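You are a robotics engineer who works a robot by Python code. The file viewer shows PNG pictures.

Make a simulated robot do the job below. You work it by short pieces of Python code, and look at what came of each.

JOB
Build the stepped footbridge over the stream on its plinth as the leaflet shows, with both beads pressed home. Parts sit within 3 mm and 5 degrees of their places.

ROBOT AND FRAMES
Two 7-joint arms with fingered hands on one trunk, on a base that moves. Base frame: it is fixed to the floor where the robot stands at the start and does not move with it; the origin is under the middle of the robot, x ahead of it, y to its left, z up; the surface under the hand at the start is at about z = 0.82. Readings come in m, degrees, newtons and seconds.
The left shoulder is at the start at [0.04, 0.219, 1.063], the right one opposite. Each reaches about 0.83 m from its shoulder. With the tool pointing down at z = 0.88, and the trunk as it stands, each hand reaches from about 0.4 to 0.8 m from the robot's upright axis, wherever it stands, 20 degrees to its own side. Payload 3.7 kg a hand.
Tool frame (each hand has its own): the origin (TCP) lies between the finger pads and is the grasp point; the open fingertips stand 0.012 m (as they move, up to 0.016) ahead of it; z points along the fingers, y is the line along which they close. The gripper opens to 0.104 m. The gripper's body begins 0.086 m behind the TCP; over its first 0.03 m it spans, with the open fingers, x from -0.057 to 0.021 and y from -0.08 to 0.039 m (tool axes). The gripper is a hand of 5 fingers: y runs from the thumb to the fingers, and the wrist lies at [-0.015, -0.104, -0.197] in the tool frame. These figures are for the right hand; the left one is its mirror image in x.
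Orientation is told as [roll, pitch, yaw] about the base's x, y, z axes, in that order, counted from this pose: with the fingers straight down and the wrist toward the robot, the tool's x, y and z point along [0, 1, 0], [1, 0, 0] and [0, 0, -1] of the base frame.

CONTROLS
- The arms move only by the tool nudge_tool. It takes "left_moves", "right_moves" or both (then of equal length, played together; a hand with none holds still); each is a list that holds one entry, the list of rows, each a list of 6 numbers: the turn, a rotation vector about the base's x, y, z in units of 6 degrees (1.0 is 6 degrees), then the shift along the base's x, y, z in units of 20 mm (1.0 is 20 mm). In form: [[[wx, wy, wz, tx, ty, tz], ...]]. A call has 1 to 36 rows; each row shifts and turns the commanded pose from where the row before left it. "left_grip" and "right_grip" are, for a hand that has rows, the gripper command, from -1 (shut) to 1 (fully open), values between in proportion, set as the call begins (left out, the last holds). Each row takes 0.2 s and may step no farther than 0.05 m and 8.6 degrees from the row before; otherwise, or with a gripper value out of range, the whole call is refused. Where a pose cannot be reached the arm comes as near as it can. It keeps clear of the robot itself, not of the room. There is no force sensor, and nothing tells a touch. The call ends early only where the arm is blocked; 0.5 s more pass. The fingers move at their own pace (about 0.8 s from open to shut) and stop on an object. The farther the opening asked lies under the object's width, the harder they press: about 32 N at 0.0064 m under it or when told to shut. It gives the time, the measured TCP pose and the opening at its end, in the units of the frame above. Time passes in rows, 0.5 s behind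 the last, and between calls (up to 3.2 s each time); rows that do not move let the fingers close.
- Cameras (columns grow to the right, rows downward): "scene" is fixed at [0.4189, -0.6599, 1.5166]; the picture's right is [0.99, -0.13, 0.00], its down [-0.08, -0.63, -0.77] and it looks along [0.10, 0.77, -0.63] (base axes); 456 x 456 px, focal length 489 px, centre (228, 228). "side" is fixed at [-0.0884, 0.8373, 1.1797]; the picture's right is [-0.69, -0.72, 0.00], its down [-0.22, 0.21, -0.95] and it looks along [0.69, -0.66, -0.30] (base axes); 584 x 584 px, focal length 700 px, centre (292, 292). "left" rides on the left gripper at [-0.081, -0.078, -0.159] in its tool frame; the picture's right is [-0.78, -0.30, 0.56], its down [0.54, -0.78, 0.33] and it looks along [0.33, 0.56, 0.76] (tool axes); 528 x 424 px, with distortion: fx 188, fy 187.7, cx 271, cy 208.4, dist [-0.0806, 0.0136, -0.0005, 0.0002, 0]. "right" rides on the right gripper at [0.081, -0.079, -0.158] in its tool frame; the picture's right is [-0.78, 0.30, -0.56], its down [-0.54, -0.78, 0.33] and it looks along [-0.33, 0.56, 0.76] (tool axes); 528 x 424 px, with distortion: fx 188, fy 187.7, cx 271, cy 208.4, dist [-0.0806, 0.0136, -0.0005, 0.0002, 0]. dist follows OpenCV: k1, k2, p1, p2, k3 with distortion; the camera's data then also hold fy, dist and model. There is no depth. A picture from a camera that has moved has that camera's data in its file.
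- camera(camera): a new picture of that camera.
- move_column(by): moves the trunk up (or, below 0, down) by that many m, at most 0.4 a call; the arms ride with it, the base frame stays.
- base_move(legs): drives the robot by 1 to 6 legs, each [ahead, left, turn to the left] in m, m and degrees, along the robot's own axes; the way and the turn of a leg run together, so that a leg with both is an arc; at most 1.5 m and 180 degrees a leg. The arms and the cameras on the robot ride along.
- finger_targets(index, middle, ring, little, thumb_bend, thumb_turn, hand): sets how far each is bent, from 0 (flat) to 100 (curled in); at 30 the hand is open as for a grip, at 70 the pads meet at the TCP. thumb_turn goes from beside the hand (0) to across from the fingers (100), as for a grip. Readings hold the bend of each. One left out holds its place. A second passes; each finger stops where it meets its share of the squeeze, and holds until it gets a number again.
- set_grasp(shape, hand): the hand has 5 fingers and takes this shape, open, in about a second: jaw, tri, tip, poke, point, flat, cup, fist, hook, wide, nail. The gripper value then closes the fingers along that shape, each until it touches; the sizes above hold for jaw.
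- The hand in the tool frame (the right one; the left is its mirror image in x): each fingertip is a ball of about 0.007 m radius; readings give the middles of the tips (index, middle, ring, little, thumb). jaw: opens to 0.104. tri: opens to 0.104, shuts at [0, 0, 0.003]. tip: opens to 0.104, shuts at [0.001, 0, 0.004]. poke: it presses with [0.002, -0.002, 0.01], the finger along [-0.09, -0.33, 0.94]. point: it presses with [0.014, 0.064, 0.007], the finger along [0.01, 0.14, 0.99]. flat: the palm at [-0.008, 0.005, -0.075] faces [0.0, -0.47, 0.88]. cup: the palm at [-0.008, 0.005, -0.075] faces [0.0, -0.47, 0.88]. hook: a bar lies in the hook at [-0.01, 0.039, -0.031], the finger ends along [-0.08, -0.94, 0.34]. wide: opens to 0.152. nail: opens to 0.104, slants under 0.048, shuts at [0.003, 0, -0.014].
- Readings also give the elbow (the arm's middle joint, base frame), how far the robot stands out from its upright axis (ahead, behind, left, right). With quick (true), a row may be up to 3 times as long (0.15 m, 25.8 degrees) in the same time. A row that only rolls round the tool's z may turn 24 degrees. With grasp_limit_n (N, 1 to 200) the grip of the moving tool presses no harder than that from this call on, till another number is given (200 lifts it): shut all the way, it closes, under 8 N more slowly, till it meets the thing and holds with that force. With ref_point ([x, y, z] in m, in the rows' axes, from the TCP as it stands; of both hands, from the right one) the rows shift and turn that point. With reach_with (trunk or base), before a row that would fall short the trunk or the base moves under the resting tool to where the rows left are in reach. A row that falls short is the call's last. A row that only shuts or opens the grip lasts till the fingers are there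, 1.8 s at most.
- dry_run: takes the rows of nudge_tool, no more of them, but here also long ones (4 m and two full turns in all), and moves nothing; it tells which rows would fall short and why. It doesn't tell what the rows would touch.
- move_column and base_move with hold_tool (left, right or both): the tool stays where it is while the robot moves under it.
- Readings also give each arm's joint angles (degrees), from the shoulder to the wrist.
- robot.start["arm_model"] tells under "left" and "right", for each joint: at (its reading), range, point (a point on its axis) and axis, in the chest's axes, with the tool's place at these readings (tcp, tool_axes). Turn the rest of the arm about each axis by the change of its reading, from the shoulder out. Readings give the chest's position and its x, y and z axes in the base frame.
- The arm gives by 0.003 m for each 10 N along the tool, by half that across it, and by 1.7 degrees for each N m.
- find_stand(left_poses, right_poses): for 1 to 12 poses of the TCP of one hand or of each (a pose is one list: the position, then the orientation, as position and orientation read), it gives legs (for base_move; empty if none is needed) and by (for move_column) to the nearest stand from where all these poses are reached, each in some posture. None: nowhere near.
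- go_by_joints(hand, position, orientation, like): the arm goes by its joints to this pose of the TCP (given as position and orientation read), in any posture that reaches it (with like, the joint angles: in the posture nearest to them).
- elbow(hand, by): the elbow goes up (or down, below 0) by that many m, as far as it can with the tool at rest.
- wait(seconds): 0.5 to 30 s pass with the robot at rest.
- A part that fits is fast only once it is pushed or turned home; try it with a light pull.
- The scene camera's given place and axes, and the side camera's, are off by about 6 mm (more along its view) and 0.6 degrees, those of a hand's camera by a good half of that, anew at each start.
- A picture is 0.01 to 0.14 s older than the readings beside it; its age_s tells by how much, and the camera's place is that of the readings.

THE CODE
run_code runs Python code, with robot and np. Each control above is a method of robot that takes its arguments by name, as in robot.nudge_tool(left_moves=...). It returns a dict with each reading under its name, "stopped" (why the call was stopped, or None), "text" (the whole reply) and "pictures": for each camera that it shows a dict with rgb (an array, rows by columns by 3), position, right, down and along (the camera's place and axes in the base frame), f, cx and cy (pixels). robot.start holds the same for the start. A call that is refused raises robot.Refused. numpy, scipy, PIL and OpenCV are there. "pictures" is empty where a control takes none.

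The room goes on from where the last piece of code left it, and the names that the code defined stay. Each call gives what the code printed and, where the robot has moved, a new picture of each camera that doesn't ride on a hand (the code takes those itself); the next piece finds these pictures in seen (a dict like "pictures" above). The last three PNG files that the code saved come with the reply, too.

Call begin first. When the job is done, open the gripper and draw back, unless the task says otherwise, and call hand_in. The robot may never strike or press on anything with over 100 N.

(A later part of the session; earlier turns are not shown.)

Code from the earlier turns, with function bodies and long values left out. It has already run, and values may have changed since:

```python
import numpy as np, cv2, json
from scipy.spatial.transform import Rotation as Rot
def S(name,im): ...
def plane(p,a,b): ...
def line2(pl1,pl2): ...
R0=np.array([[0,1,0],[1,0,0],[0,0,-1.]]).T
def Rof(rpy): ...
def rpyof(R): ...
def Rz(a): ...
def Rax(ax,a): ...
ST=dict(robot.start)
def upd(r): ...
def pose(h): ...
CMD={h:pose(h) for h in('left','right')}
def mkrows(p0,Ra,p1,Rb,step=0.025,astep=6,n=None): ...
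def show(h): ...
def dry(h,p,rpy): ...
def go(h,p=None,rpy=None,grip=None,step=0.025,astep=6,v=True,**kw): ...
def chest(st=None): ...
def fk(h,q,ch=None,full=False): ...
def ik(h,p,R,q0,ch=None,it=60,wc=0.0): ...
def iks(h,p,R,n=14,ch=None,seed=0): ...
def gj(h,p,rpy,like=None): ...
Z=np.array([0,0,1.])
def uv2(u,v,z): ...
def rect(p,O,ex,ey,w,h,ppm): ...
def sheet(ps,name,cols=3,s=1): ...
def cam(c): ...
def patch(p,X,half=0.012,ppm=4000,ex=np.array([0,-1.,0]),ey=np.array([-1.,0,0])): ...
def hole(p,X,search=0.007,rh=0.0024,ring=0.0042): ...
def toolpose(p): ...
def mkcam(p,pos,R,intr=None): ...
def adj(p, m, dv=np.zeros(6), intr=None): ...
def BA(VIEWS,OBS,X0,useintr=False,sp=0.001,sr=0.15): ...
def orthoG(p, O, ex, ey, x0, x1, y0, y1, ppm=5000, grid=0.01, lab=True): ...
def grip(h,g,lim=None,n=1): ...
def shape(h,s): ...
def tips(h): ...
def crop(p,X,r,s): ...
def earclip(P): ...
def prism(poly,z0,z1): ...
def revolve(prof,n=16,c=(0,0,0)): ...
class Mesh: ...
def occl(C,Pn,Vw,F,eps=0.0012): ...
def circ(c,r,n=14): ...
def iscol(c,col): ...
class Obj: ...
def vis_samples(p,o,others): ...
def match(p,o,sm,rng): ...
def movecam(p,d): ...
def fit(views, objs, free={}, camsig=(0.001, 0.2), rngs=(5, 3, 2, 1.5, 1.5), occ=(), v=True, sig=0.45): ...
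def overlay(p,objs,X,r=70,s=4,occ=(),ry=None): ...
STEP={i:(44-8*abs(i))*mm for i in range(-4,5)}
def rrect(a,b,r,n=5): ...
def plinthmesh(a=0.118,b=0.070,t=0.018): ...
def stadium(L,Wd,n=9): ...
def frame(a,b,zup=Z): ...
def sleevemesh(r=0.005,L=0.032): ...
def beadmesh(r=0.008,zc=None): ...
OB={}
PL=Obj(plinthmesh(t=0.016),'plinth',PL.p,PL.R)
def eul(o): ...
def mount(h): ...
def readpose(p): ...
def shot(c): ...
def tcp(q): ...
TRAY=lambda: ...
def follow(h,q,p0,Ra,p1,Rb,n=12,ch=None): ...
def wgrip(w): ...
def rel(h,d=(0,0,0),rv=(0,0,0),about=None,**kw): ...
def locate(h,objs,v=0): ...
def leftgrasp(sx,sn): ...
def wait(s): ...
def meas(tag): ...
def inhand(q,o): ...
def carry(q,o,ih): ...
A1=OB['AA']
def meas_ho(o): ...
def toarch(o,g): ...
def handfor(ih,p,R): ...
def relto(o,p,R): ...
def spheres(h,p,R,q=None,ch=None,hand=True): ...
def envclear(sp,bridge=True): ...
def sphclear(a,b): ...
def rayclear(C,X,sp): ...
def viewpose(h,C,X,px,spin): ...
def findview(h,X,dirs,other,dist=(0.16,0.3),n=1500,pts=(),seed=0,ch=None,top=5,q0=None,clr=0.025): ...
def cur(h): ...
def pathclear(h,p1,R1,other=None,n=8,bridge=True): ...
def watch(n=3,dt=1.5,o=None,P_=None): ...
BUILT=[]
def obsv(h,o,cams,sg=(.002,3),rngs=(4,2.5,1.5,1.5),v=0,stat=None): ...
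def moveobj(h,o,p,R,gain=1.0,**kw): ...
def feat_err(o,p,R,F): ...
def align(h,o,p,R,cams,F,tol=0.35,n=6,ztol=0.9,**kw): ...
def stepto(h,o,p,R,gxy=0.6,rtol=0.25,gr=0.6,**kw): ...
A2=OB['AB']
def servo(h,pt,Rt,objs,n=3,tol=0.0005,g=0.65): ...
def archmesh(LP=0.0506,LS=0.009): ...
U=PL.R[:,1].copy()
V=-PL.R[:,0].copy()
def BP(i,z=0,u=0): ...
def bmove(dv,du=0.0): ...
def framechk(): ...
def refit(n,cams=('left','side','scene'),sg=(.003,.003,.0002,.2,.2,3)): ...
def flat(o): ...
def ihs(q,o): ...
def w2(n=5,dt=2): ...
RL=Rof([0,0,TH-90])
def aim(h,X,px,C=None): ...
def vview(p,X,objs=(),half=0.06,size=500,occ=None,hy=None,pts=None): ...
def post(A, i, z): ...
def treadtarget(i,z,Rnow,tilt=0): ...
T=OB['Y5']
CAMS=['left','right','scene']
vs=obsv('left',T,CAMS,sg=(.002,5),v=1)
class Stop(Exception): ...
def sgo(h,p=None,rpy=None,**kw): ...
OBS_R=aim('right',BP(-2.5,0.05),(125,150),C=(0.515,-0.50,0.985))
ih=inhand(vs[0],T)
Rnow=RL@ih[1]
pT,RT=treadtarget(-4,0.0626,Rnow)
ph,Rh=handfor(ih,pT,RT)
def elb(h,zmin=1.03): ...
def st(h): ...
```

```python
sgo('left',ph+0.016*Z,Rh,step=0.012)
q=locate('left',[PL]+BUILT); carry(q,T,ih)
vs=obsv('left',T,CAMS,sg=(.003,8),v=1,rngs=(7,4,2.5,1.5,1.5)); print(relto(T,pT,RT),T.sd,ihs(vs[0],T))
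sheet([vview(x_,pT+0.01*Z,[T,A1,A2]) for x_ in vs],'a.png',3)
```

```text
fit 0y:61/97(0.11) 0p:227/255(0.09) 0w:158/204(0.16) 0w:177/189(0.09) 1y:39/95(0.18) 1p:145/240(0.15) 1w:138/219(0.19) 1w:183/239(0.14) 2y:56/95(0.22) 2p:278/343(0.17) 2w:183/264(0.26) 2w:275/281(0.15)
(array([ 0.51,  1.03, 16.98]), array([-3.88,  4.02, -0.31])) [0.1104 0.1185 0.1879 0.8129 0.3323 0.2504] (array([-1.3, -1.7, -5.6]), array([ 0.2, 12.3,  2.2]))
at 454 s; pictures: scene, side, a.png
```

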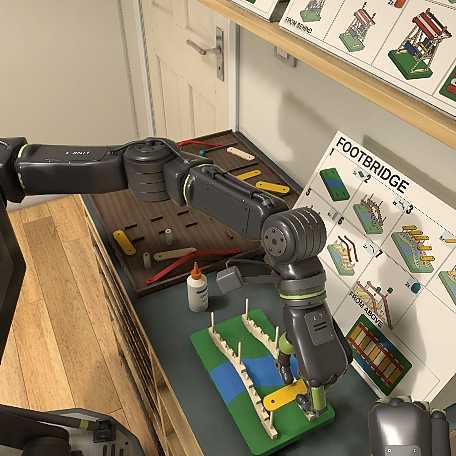

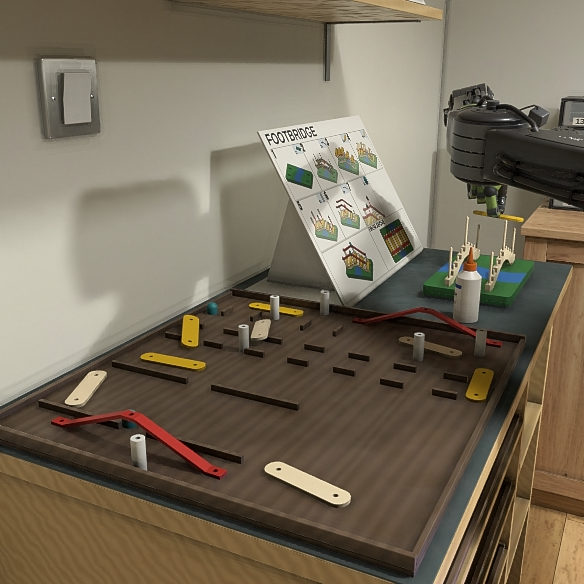

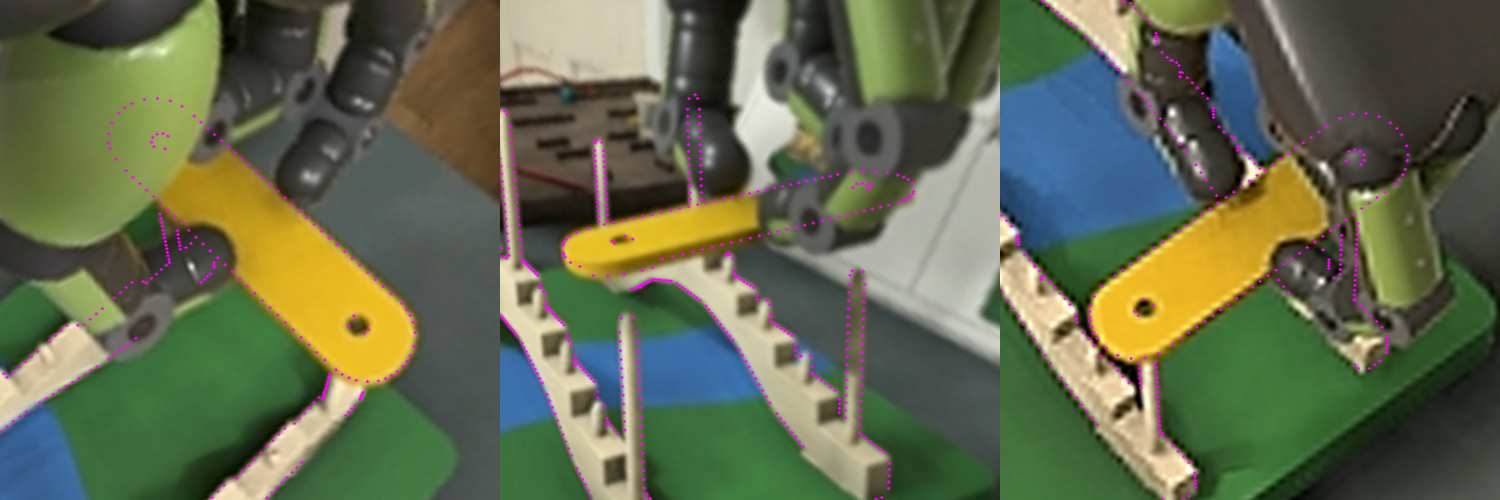

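```python
FT=[(0.032,0,0),(-0.032,0,0)]
def terr(T,i):
    out=[]
    hs=sorted([T.W(f) for f in FT],key=lambda x:x@U)
    for A,hp in zip((A2,A1),hs):
        z=hp[2]-PL.p[2]; e=hp-post(A,i,z); out.append([e@U*1000,e@V*1000,(z-STEP[i])*1000])
    return np.array(out)   # rows near, far: du, dv, height over the step
def tstep(h,T,i,hz,tilt=0,g=0.7,cams=None,rtol=0.6,rngs=(4,2.5,1.5,1.5)):
    p,R=treadtarget(i,STEP[i]+hz,T.R,tilt)
    rv=np.degrees(Rot.from_matrix(R@T.R.T).as_rotvec()); a=np.array([rv@U,rv@V,rv[2]]); thr=np.array([3.5,1.5,rtol])
    a=np.where(np.abs(a)>thr*(0.4 if (np.abs(a)>thr).any() else 1),a*0.8,0); rv=a[0]*U+a[1]*V+a[2]*Z
    dR=Rot.from_rotvec(np.radians(rv)).as_matrix(); t=pose(h)[0]; d=p-T.p; d[:2]*=g if np.abs(d[:2]).max()<0.002 else 0.95
    rel(h,d+(dR@(t-T.p)-(t-T.p)),rv,v=False,step=0.008); T.p=T.p+d; T.R=dR@T.R
    vs=obsv(h,T,cams or CAMS,sg=(.002,4),rngs=rngs); e=terr(T,i); print('h%.1f'%(hz*1000),e.round(2).tolist(),'tiltU %.1f'%np.degrees(np.arcsin(-T.R[:,2]@V)),*ihs(vs[0],T)); return vs,e
for hz in(0.058,0.054): vs,e=tstep('left',T,-4,hz)
for k in range(6):
    vs,e=tstep('left',T,-4,0.0525)
    if np.abs(e[:,:2]).max()<0.55: break
sheet([vview(x_,pT,[T,A1,A2]) for x_ in vs],'a.png',3)
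```

```text
h58.0 [[0.45, 0.94, 56.92], [0.7, 0.92, 58.43]] tiltU -0.8 [-1.2 -1.8 -5.6] [-1.4 12.8  2.1]
h54.0 [[1.01, -0.23, 53.62], [1.26, -0.4, 54.89]] tiltU -1.2 [-1.3 -1.8 -5.5] [-1.7 12.6  2.3]
h52.5 [[-0.21, 0.35, 52.25], [0.04, 0.13, 53.44]] tiltU -1.2 [-1.2 -1.8 -5.6] [-1.7 12.5  2.3]
at 457 s; pictures: scene, side, a.png
```

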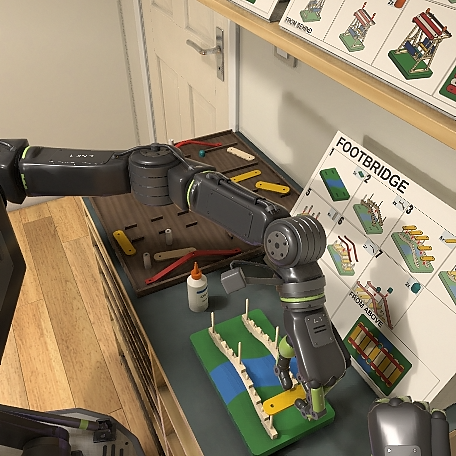

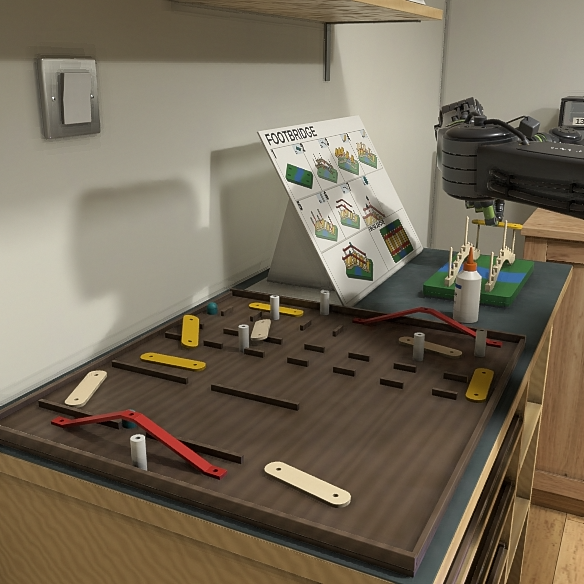

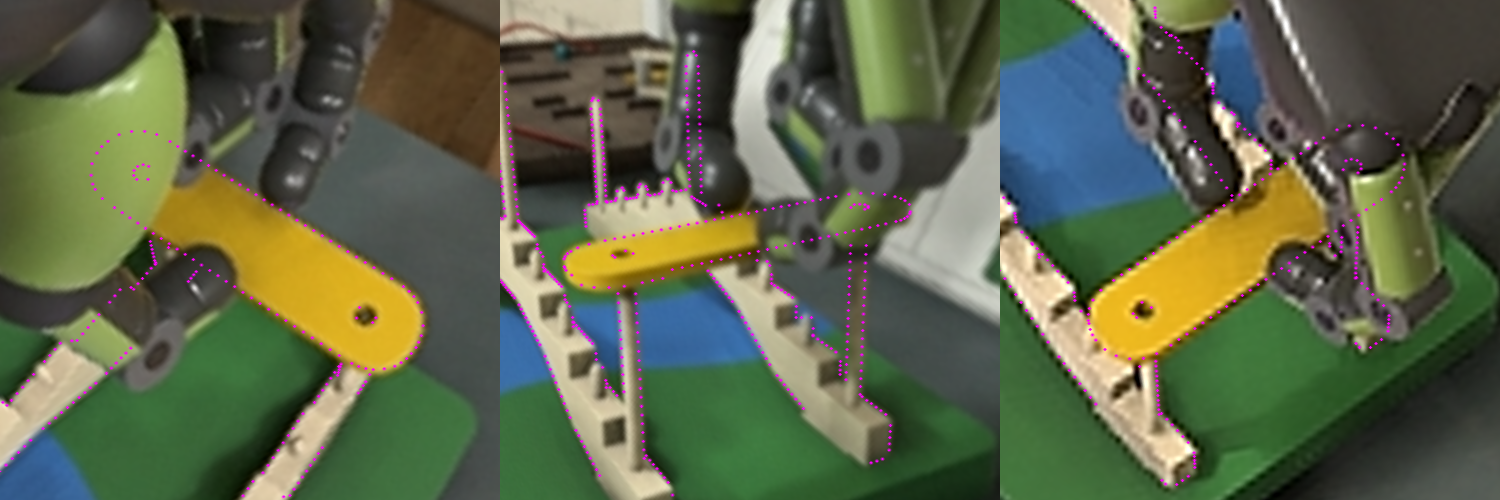

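```python
for hz in(0.0495,0.0465,0.043,0.039):
    vs,e=tstep('left',T,-4,hz,rtol=1.0)
    if e[:,2].max()>hz*1000+3: print('lag'); break
sheet([vview(x_,pT,[T]) for x_ in vs],'a.png',3)
```

```text
h49.5 [[-0.27, 0.27, 49.34], [-0.02, 0.07, 49.49]] tiltU -0.5 [-1.2 -1.7 -5.6] [-1.  11.6  2.2]
h46.5 [[-0.62, -0.48, 44.61], [-0.38, -0.61, 45.95]] tiltU 0.5 [-1.3 -1.7 -5.6] [-0.1 12.7  2. ]
h43.0 [[-0.29, -0.1, 43.08], [-0.05, -0.31, 44.36]] tiltU 0.6 [-1.2 -1.7 -5.5] [ 0.1 12.6  2.1]
h39.0 [[0.38, -0.43, 38.22], [0.62, -0.61, 39.6]] tiltU 0.5 [-1.2 -1.7 -5.6] [-0.  12.7  2.1]
at 459 s; pictures: scene, side, a.png
```

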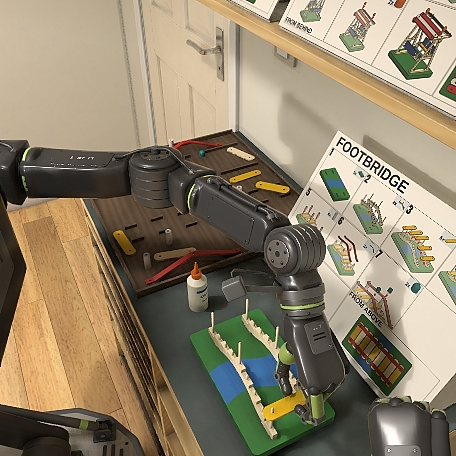

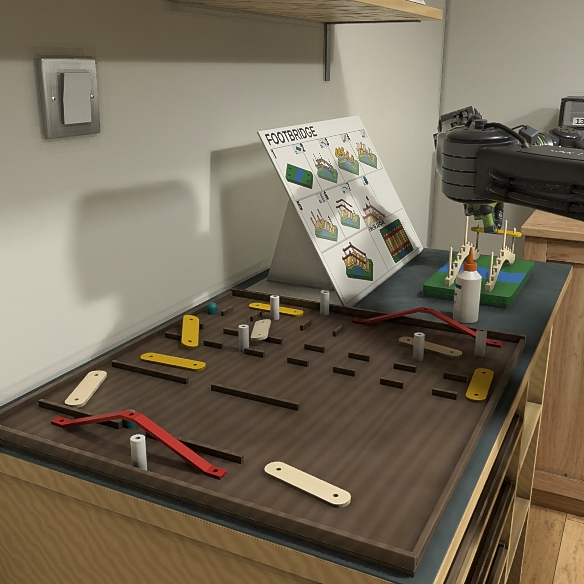

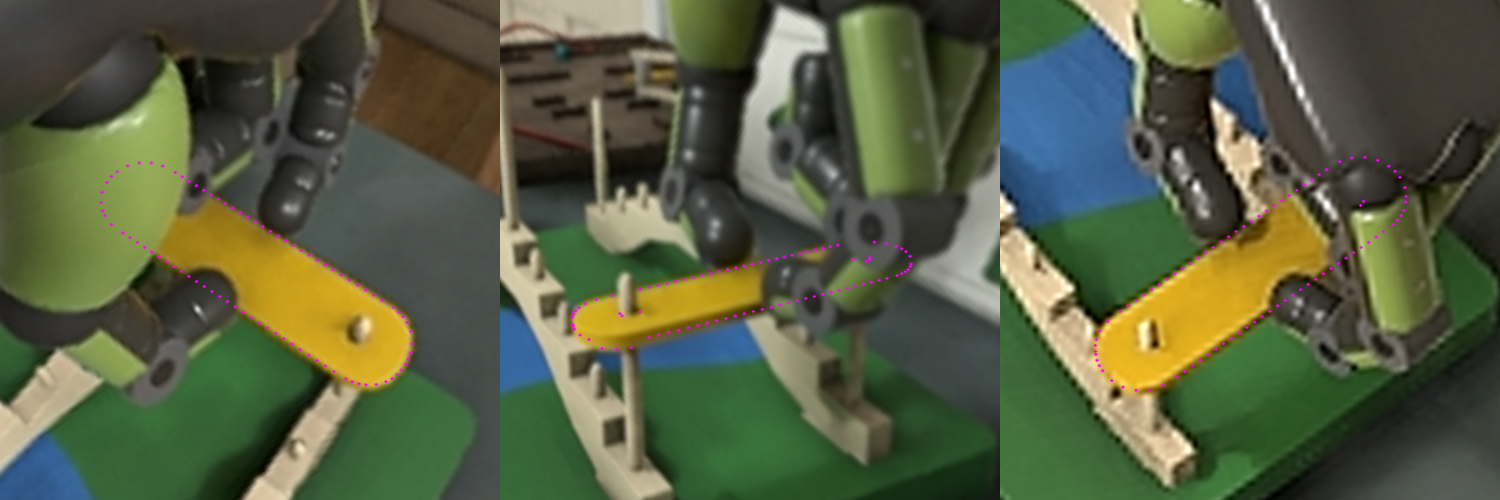

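```python
grip('left',wgrip(0.029)); wait(0.5)
rel('left',(0,0,0.07),step=0.012,v=False)
T.p,T.R=treadtarget(-4,STEP[-4],T.R)
vs=obsv('left',T,CAMS,sg=(.002,4),v=1); print(terr(T,-4).round(2))
sheet([vview(x_,T.p+0.015*Z,[T]) for x_ in vs],'a.png',3)
```

```text
fit 0y:62/75(0.09) 0p:257/306(0.09) 0w:166/214(0.12) 0w:168/201(0.16) 1y:84/88(0.37) 1p:142/239(0.16) 1w:224/267(0.17) 1w:179/225(0.14) 2y:82/82(0.08) 2p:303/355(0.13) 2w:246/287(0.15) 2w:269/286(0.17)
[[-0.21 -0.37  0.86]
 [ 0.01 -0.36  1.2 ]]
at 463 s; pictures: scene, side, a.png
```

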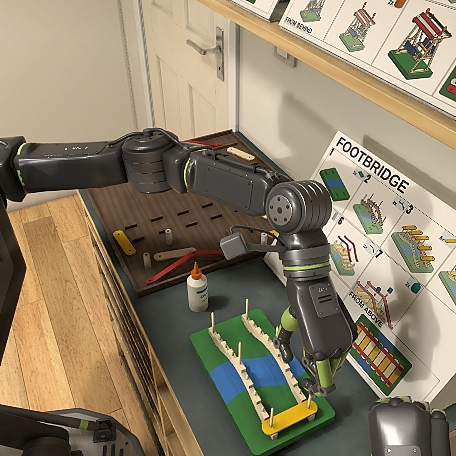

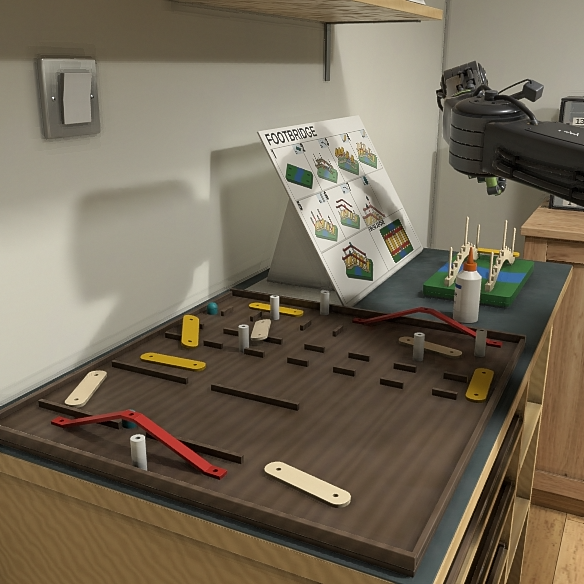

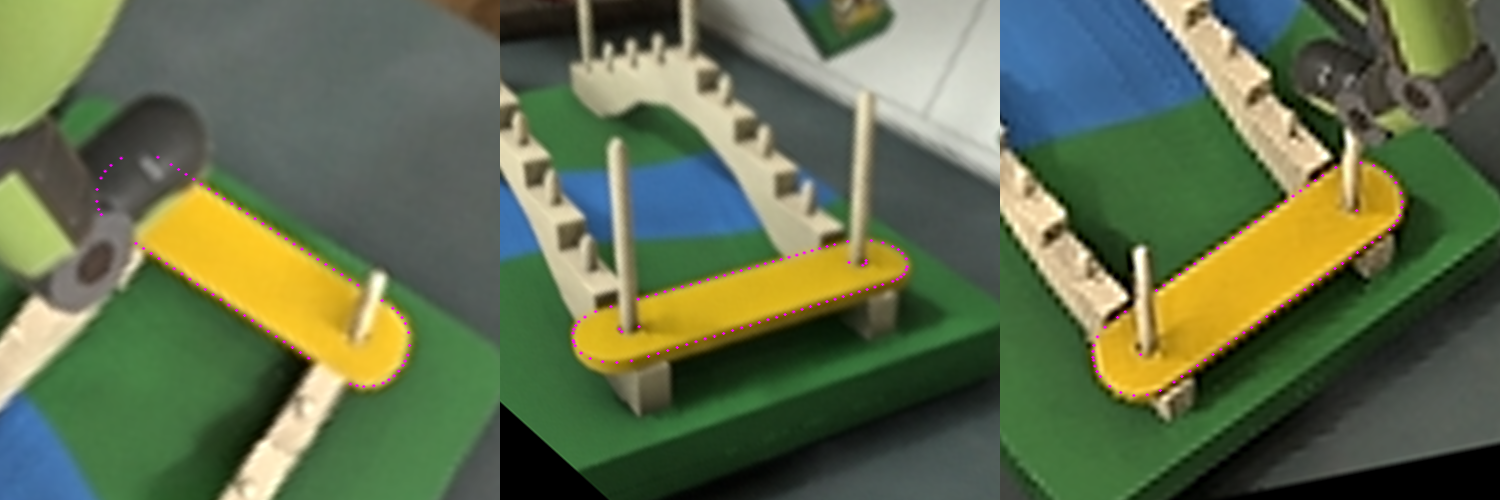

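```python
O_=BP(-4,STEP[-4])-0.0113*V
S('a.png',orthoG(vs[1],O_,U,Z,-0.05,0.05,-0.014,0.012,15000,0.002,False))
im=rect(vs[1],O_-0.015*U+0.010*Z,U,-Z,0.03,0.016,10000).astype(float).mean(1)
for k in range(0,160,6): print(round(10-k/10,1),im[k].round(),end='; ')
```

```text
10.0 [215. 177.  29.]; 9.4 [216. 178.  29.]; 8.8 [217. 179.  29.]; 8.2 [218. 179.  30.]; 7.6 [218. 180.  30.]; 7.0 [219. 181.  31.]; 6.4 [220. 182.  33.]; 5.8 [219. 183.  38.]; 5.2 [215. 180.  41.]; 4.6 [200. 167.  39.]; 4.0 [173. 142.  26.]; 3.4 [141. 114.  11.]; 2.8 [118.  93.   3.]; 2.2 [107.  86.   6.]; 1.6 [104.  85.  15.]; 1.0 [96. 81. 20.]; 0.4 [80. 69. 18.]; -0.2 [56. 50.  9.]; -0.8 [34. 33.  1.]; -1.4 [19. 23.  0.]; -2.0 [13. 20.  1.]; -2.6 [11. 22.  4.]; -3.2 [11. 23.  7.]; -3.8 [11. 23.  7.]; -4.4 [11. 24.  8.]; -5.0 [11. 25.  8.]; -5.6 [12. 26.  9.];
at 463 s; pictures: a.png
```

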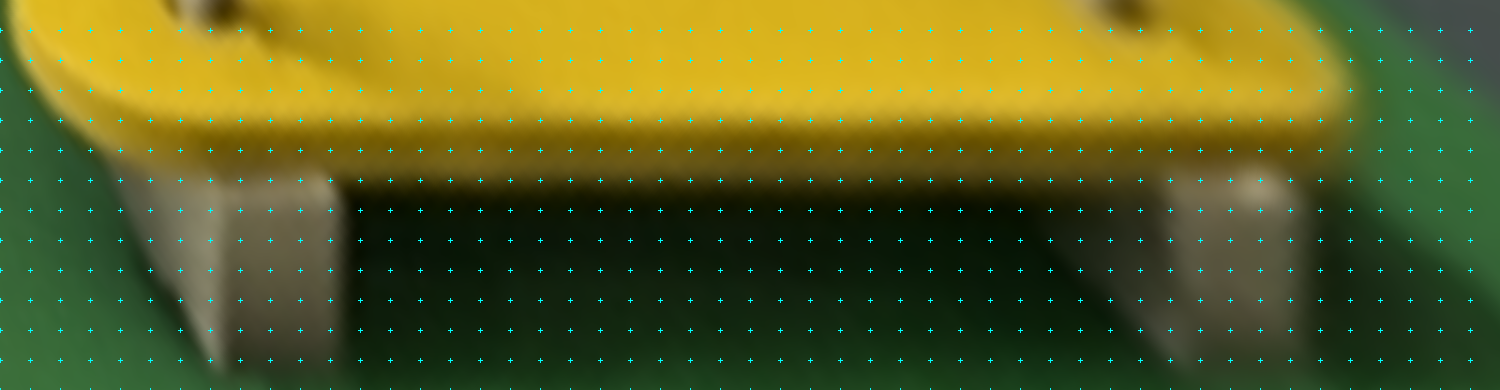

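```python
TREAD=Mesh([prism(rrect(0.045,0.011,0.0105,6),0,0.004)],[(circ((s*0.032,0,0.004),0.0024,10),Z,1) for s in(-1,1)]); TREAD.thin[np.abs(TREAD.N[:,2])<0.5]=[0,0,0.004]
ZF=0.8268
for n,o in OB.items():
    if n[0] in 'NY': o.m=TREAD; o.p=o.p-0.001*o.R[:,2]
BUILT.append(T); SLOT={-4:T}
def to_tray(h='left'):
    p,R=CMD[h]; sgo(h,np.r_[p[:2],0.99],R); sgo(h,(0.49,-0.08,0.995),(0,0,-55)); elb(h,1.04); sgo(h,(0.44,0.12,0.99),(0,0,-50)); elb(h,1.02); st(h)
to_tray()
shape('left','tri'); grip('left',1); wait(0.5); print(ST['left_gripper_width'],(tips('left')*1000).round(1).tolist())
T=OB['Y4']; Rt=Rof([0,0,eul(T)[2]]); pt=np.r_[T.p[:2],ZF]
sgo('left',pt+0.10*Z,Rt); st('left')
refit('Y4',sg=(.003,.003,.0003,.2,.2,3))
```

```text
left [0.436 0.121 0.992] elbow [0.1856, 0.4134, 1.1025] q [110.0, 71.1, -86.3, 118.5, 106.8, -69.3, 0.1] clear (np.float64(0.084), 'shelf')
0.0986 [[-8.2, 57.5, 3.2], [8.7, 58.9, 3.9], [25.5, -7.8, -56.4], [37.6, -8.5, -60.9], [-0.1, -58.8, 2.0]]
left [0.292 0.165 0.929] elbow [0.0361, 0.4328, 1.0465] q [104.0, 100.6, -83.7, 139.2, 119.8, -71.1, -26.5] clear (np.float64(0.049), 'tray')
Y4 moved (array([-0.12,  0.05,  0.02]), array([ 0.  , -0.01, -0.12])) at [0.2928 0.1655 0.8269] [  0.  -0. -66.]
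at 473 s; pictures: scene, side
```

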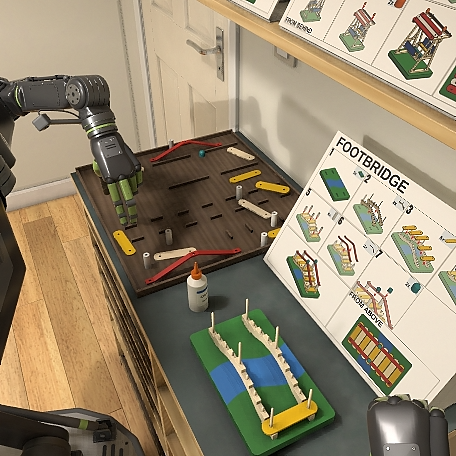

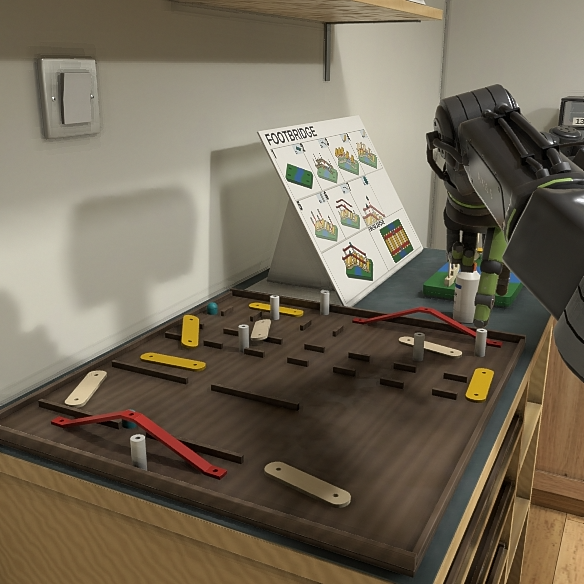

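```python
def lenpose(h,T,yawnear,pitch=0.9):
    R=T.R if (T.R[:,0]@np.array([np.cos(np.radians(yawnear)),np.sin(np.radians(yawnear)),0]))>0 else T.R@Rz(180)
    Rt=np.c_[R[:,1],R[:,0],-R[:,2]]; Rt=Rt@Rax([1,0,0],-pitch)
    return T.p+0.0100*R[:,2]-0.001*R[:,0],Rt
pt,Rt=lenpose('left',T,-66); print(rpyof(Rt),[ (pt+Rt@t)[2]-ZF for t in tips('left')[[0,1,4]]])
sgo('left',pt+0.02*Z,Rt,step=0.015); q=servo('left',pt+0.008*Z,Rt,TRAY())
for i in range(4):
    rel('left',(0,0,-0.0023),v=False); q=locate('left',TRAY()); print('z-floor',round((tcp(q)[0][2]-ZF)*1000,2),'cmd',round((CMD['left'][0][2]-ZF)*1000,2),((tcp(q)[0]-pt)*1000).round(1))
sheet([vview(q,T.p,[T],0.08,600,occ=[]),vview(shot('side'),T.p,[T],0.08,600,occ=[])],'a.png',2)
```

```text
[  0.0287  -0.9162 -66.0347] [np.float64(0.007834209006863824), np.float64(0.007165145759798541), np.float64(0.007178460550366306)]
  servo 3 err mm [ 0.27 -0.55 -0.48] deg [ 0.29 -0.08  0.02] sd [0.37 0.18 0.56]
z-floor 15.72 cmd 13.36 [-0.7  1.3  5.6]
z-floor 14.08 cmd 11.06 [-0.4  1.6  4. ]
z-floor 10.9 cmd 8.76 [-0.3  1.6  0.8]
z-floor 10.15 cmd 6.46 [0.1 1.7 0. ]
at 478 s; pictures: scene, side, a.png
```

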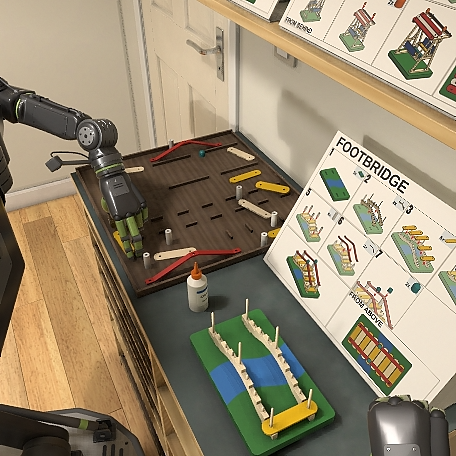

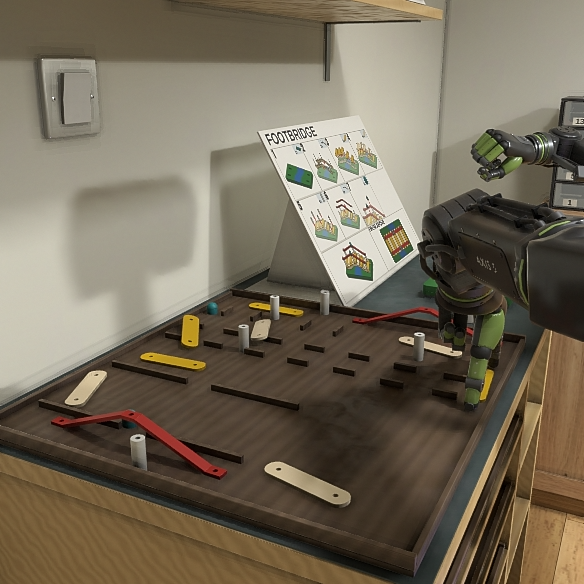

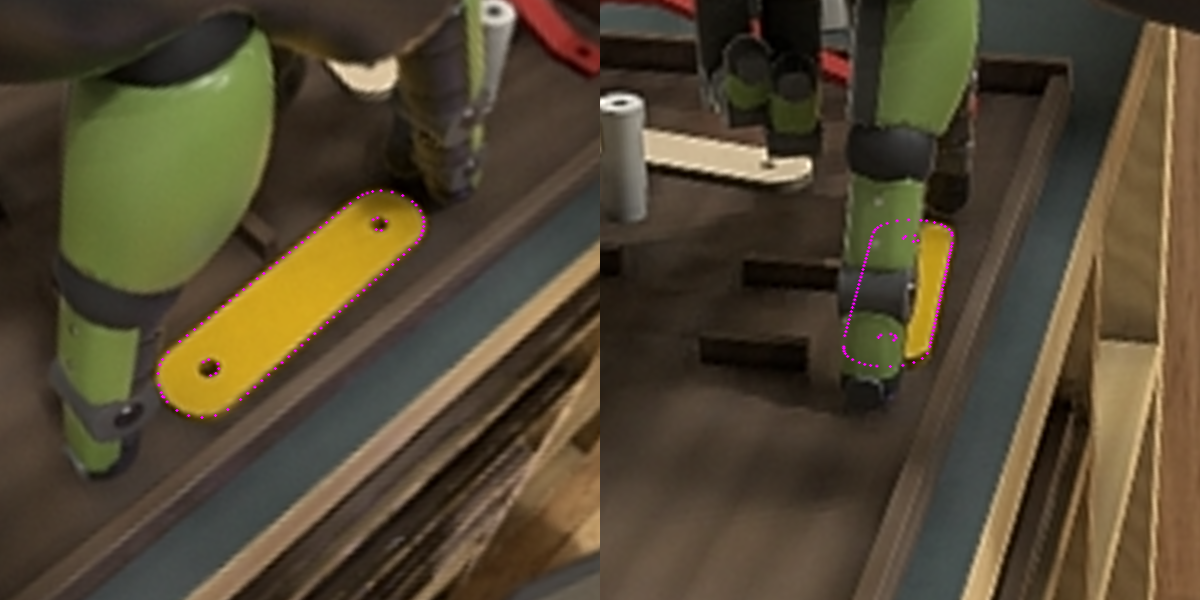

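```python
def ihl(q,o):
    ih=inhand(q,o); Rr=ih[1]
    if Rr[1,0]<0: Rr=Rr@Rz(180)
    return (ih[0]*1000).round(1),np.degrees(Rot.from_matrix(Rr@R0.T).as_rotvec()).round(1)
grip('left',wgrip(0.075),lim=5); print(ST['left_gripper_width'],(tips('left')[[0,1,4]]*1000).round(1).tolist())
T.gone=True
vs=obsv('left',T,['left','side','scene'],stat=TRAY(),sg=(.003,5)); print(ihl(vs[0],T)); ih=inhand(vs[0],T)
upd(robot.finger_targets(hand='left',little=100,ring=100)); print(ST['left_gripper_width'],(tips('left')[[0,1,4]]*1000).round(1).tolist())
rel('left',(0,0,0.014),step=0.005,v=False); carry(locate('left',TRAY()),T,ih)
for i in range(4):
    vs=obsv('left',T,['left','side','scene'],stat=TRAY(),sg=(.003,5),rngs=(7,4,2,1.5)); print(ihl(vs[0],T),round((T.p[2]-ZF)*1000,1),ST['left_gripper_width'],(tips('left')[[0,1,4]]*1000).round(1).tolist()); wait(2)
sheet([vview(vs[0],T.p,[T],0.08,600,occ=[]),vview(vs[1],T.p,[T],0.08,600,occ=[])],'a.png',2)
```

```text
0.0809 [[-8.3, 46.1, 4.4], [9.6, 47.9, 4.2], [-0.2, -52.7, 1.4]]
(array([ 0.5, -1.4, 10.4]), array([ 1.2, -0.8, -2.1]))
0.0822 [[-8.3, 46.1, 4.4], [8.9, 46.8, 4.2], [0.0, -50.7, 2.7]]
(array([ 0.6,  0.1, 22.9]), array([ 1.3,  0. , -2.5])) 0.3 0.0789 [[-7.9, 44.9, 4.1], [8.7, 46.6, 4.4], [0.3, -47.8, 2.5]]
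(array([ 0.4, -0.8, 23.5]), array([ 1. , -0.1, -2.5])) 0.1 0.0789 [[-7.9, 44.9, 4.1], [8.7, 46.6, 4.4], [0.3, -47.8, 2.5]]
(array([ 0.4, -0.8, 23.4]), array([ 1. , -0.1, -2.5])) 0.1 0.0789 [[-7.9, 44.9, 4.1], [8.7, 46.6, 4.4], [0.3, -47.8, 2.5]]
(array([ 0.4, -0.8, 23.4]), array([ 1. , -0.2, -2.5])) 0.1 0.0789 [[-7.9, 44.9, 4.1], [8.7, 46.6, 4.4], [0.3, -47.8, 2.5]]
at 488 s; pictures: scene, side, a.png
```

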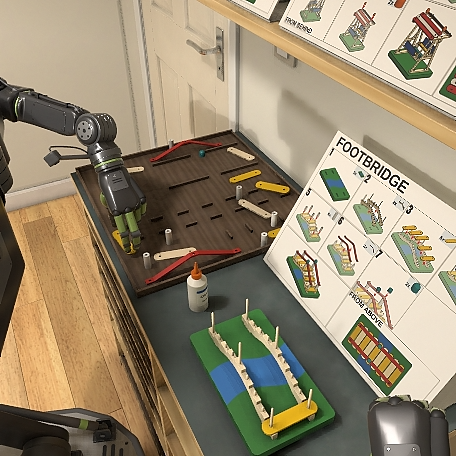

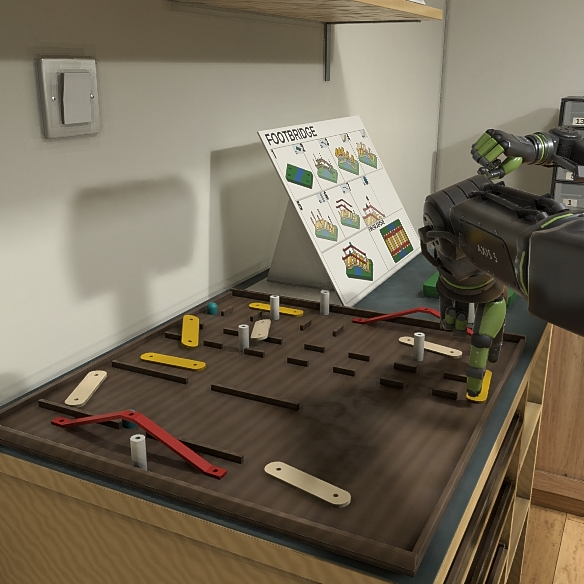

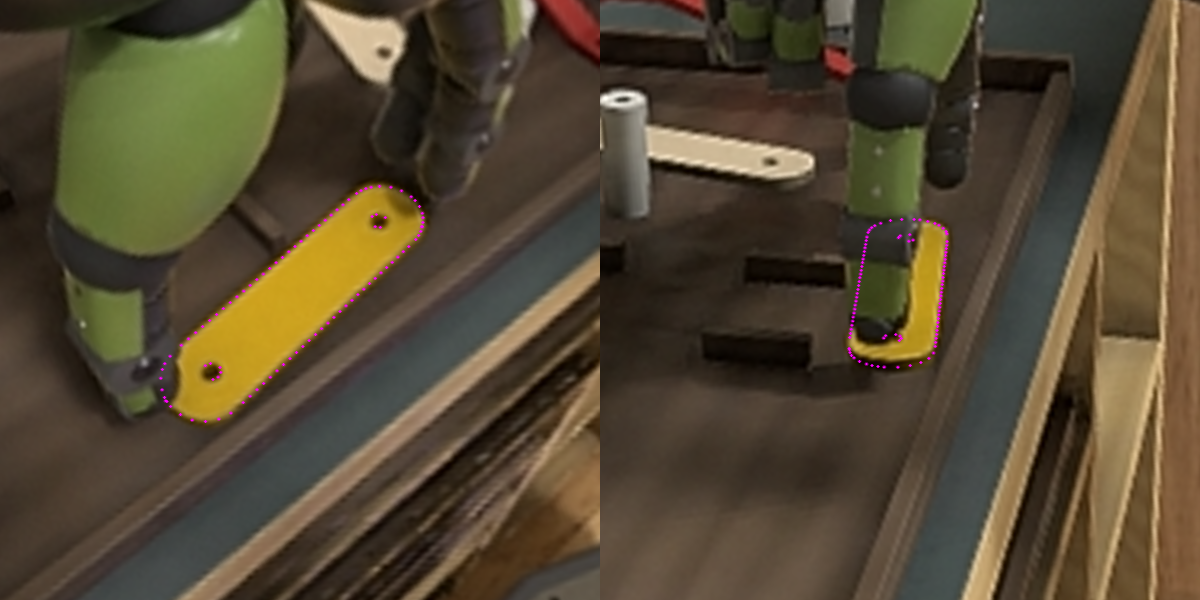

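```python
grip('left',1); T.p[2]=ZF; T.R=Rz(eul(T)[2]); T.gone=False; refit('Y4',sg=(.003,.003,.0003,.2,.2,3)); T.gone=True
pt,Rt=lenpose('left',T,-66,pitch=1.1)
q=servo('left',pt+0.003*Z,Rt,TRAY()+[T])
rel('left',(0,0,-0.0038),v=False); q=locate('left',TRAY()+[T]); print(((tcp(q)[0]-pt)*1000).round(1))
grip('left',-1,lim=7); wait(1); print(ST['left_gripper_width'],(tips('left')[[0,1,4]]*1000).round(1).tolist())
vs=obsv('left',T,['left','side','scene'],stat=TRAY(),sg=(.003,5)); print(ihl(vs[0],T),round((T.p[2]-ZF)*1000,1)); ih=inhand(vs[0],T)
for i in range(4):
    rel('left',(0,0,0.003),v=False); T.p[2]+=0.0015
    vs=obsv('left',T,['left','side','scene'],stat=TRAY(),sg=(.003,5),rngs=(5,4,2,1.5)); print(ihl(vs[0],T),round((T.p[2]-ZF)*1000,1),ST['left_gripper_width'],(tips('left')[[0,1,4]]*1000).round(1).tolist())
    if ST['left_gripper_width']<0.07: grip('left',1); break
sheet([vview(vs[0],T.p,[T],0.08,600,occ=[]),vview(vs[1],T.p,[T],0.08,600,occ=[])],'a.png',2)
```

```text
Y4 moved (array([0.06, 0.02, 0.04]), array([-0.01, -0.06, -0.03])) at [0.2922 0.1679 0.8268] [ -0.   -0.1 -63.6]
  servo 3 err mm [-0.3  -0.74  0.12] deg [ 0.11  0.12 -0.14] sd [0.38 0.17 0.53]
[-0.2  0.4 -0.3]
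0.0805 [[-9.6, 46.3, 3.9], [8.4, 45.7, 4.9], [-0.2, -49.5, 3.1]]
(array([-0. , -1. , 11.1]), array([ 0.3, -0.8, -1. ])) -0.5
(array([ 0.3,  1.4, 13.6]), array([ 0.6, -0.7, -1.7])) -0.6 0.0762 [[-9.5, 45.6, 4.6], [8.4, 45.7, 4.9], [0.8, -44.0, 1.9]]
(array([-3.7,  2.8, 15.1]), array([ 0.2, -1.1,  2.5])) -0.6 0.0686 [[-8.8, 41.4, 5.4], [8.8, 40.7, 4.5], [0.3, -36.9, 4.0]]
at 504 s; pictures: scene, side, a.png
```

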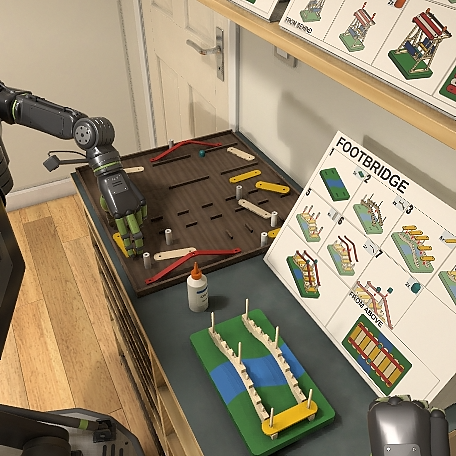

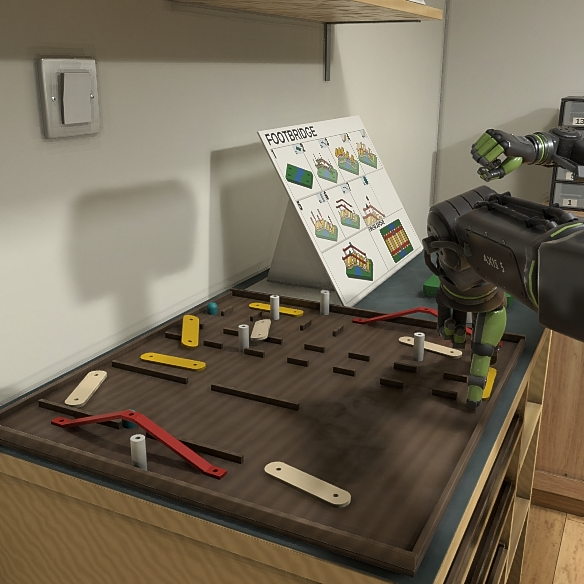

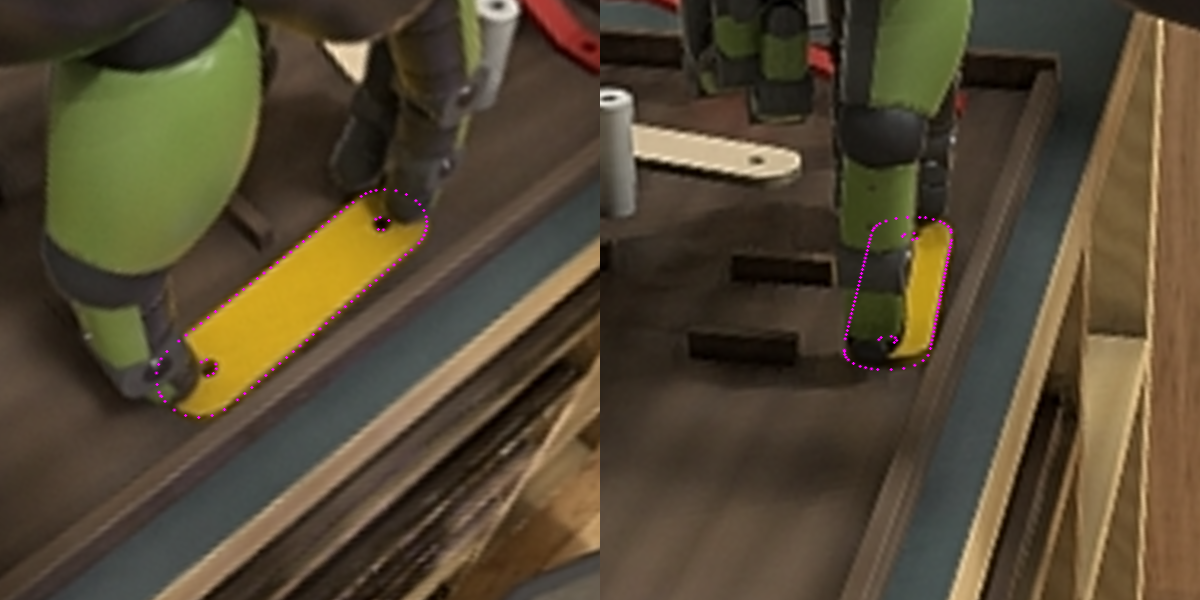

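```python
rel('left',(0,0,0.09),step=0.015,v=False); T.gone=False
shape('left','fist')
mv=[]
for pos,rpy in [(uv2(0.50,0.14,0.97),(0,10,-30)),(uv2(0.60,0.30,0.96),(0,5,-10)),(uv2(0.68,0.10,0.94),(0,0,-20))]:
    print(pathclear('left',pos,Rof(rpy))); sgo('left',pos,rpy); mv.append(locate('left',TRAY()))
st('left')
for n in('Y2','N2','Y4','Y3','Y1','N1','N3'):
    o=OB[n]; old=o.copy(); fit(mv,[o],{o:[.003]*3+[5,2,3]},camsig=(0.00005,0.01),v=0,rngs=(4,2.5,1.5)); print(n,relto(o,old.p,old.R),'uv',(o.p@U).round(4),(o.p@V).round(4),round(o.p[2],4),eul(o))
def tmap(p,z,u0,u1,v0,v1,ppm=2800,grid=0.02): return orthoG(p,z*Z,-V,U,-v1,-v0,u0,u1,ppm,grid)
S('a.png',tmap(mv[0],0.835,0.28,0.54,-0.14,0.40)); S('b.png',tmap(mv[1],0.835,0.50,0.79,-0.14,0.40)); S('c.png',tmap(mv[2],0.835,0.54,0.79,-0.14,0.16,4000))
```

```text
(np.float64(0.051561820592791616), 'shelf')
(np.float64(0.017156717553239775), 'shelf')
(np.float64(0.016906461784813642), 'shelf')
left [0.608 0.319 0.942] elbow [0.231, 0.3974, 1.0726] q [88.4, 64.1, -73.5, 74.7, 91.7, -67.6, -10.5] clear (np.float64(0.029), 'wall')
Y2 (array([0.37, 0.3 , 1.22]), array([ 1.75, -0.19,  0.21])) uv 0.7163 0.0881 0.8351 [-15.3   6.4 142.5]
N2 (array([0.21, 0.08, 0.54]), array([ 2.5 , -0.01, -0.02])) uv 0.6366 0.0335 0.8319 [  6.1  -4.5 133.9]
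Y4 (array([ 5.79, -0.48, -0.95]), array([3.69, 0.05, 0.73])) uv 0.3278 0.0552 0.8253 [  2.8  -1.  -65.2]
Y3 (array([-0.13, -0.17, -0.32]), array([-1.58, -0.13, -0.16])) uv 0.6651 -0.0613 0.8267 [  -3.6    0.1 -161.1]
Y1 (array([-0.44, -0.06, -1.34]), array([-1.38,  0.39, -0.03])) uv 0.6857 0.1706 0.8261 [  -0.3    0.3 -156.9]
N1 (array([-0.07, -0.21, -0.11]), array([-3.32, -0.6 ,  0.31])) uv 0.7279 0.277 0.827 [ -3.6  -0.3 132. ]
N3 (array([ 0.75, -1.04,  0.68]), array([ 0.18,  0.04, -0.13])) uv 0.4151 -0.0232 0.8277 [  -2.6    0.2 -173.6]
at 515 s; pictures: scene, side, a.png, b.png, c.png
```

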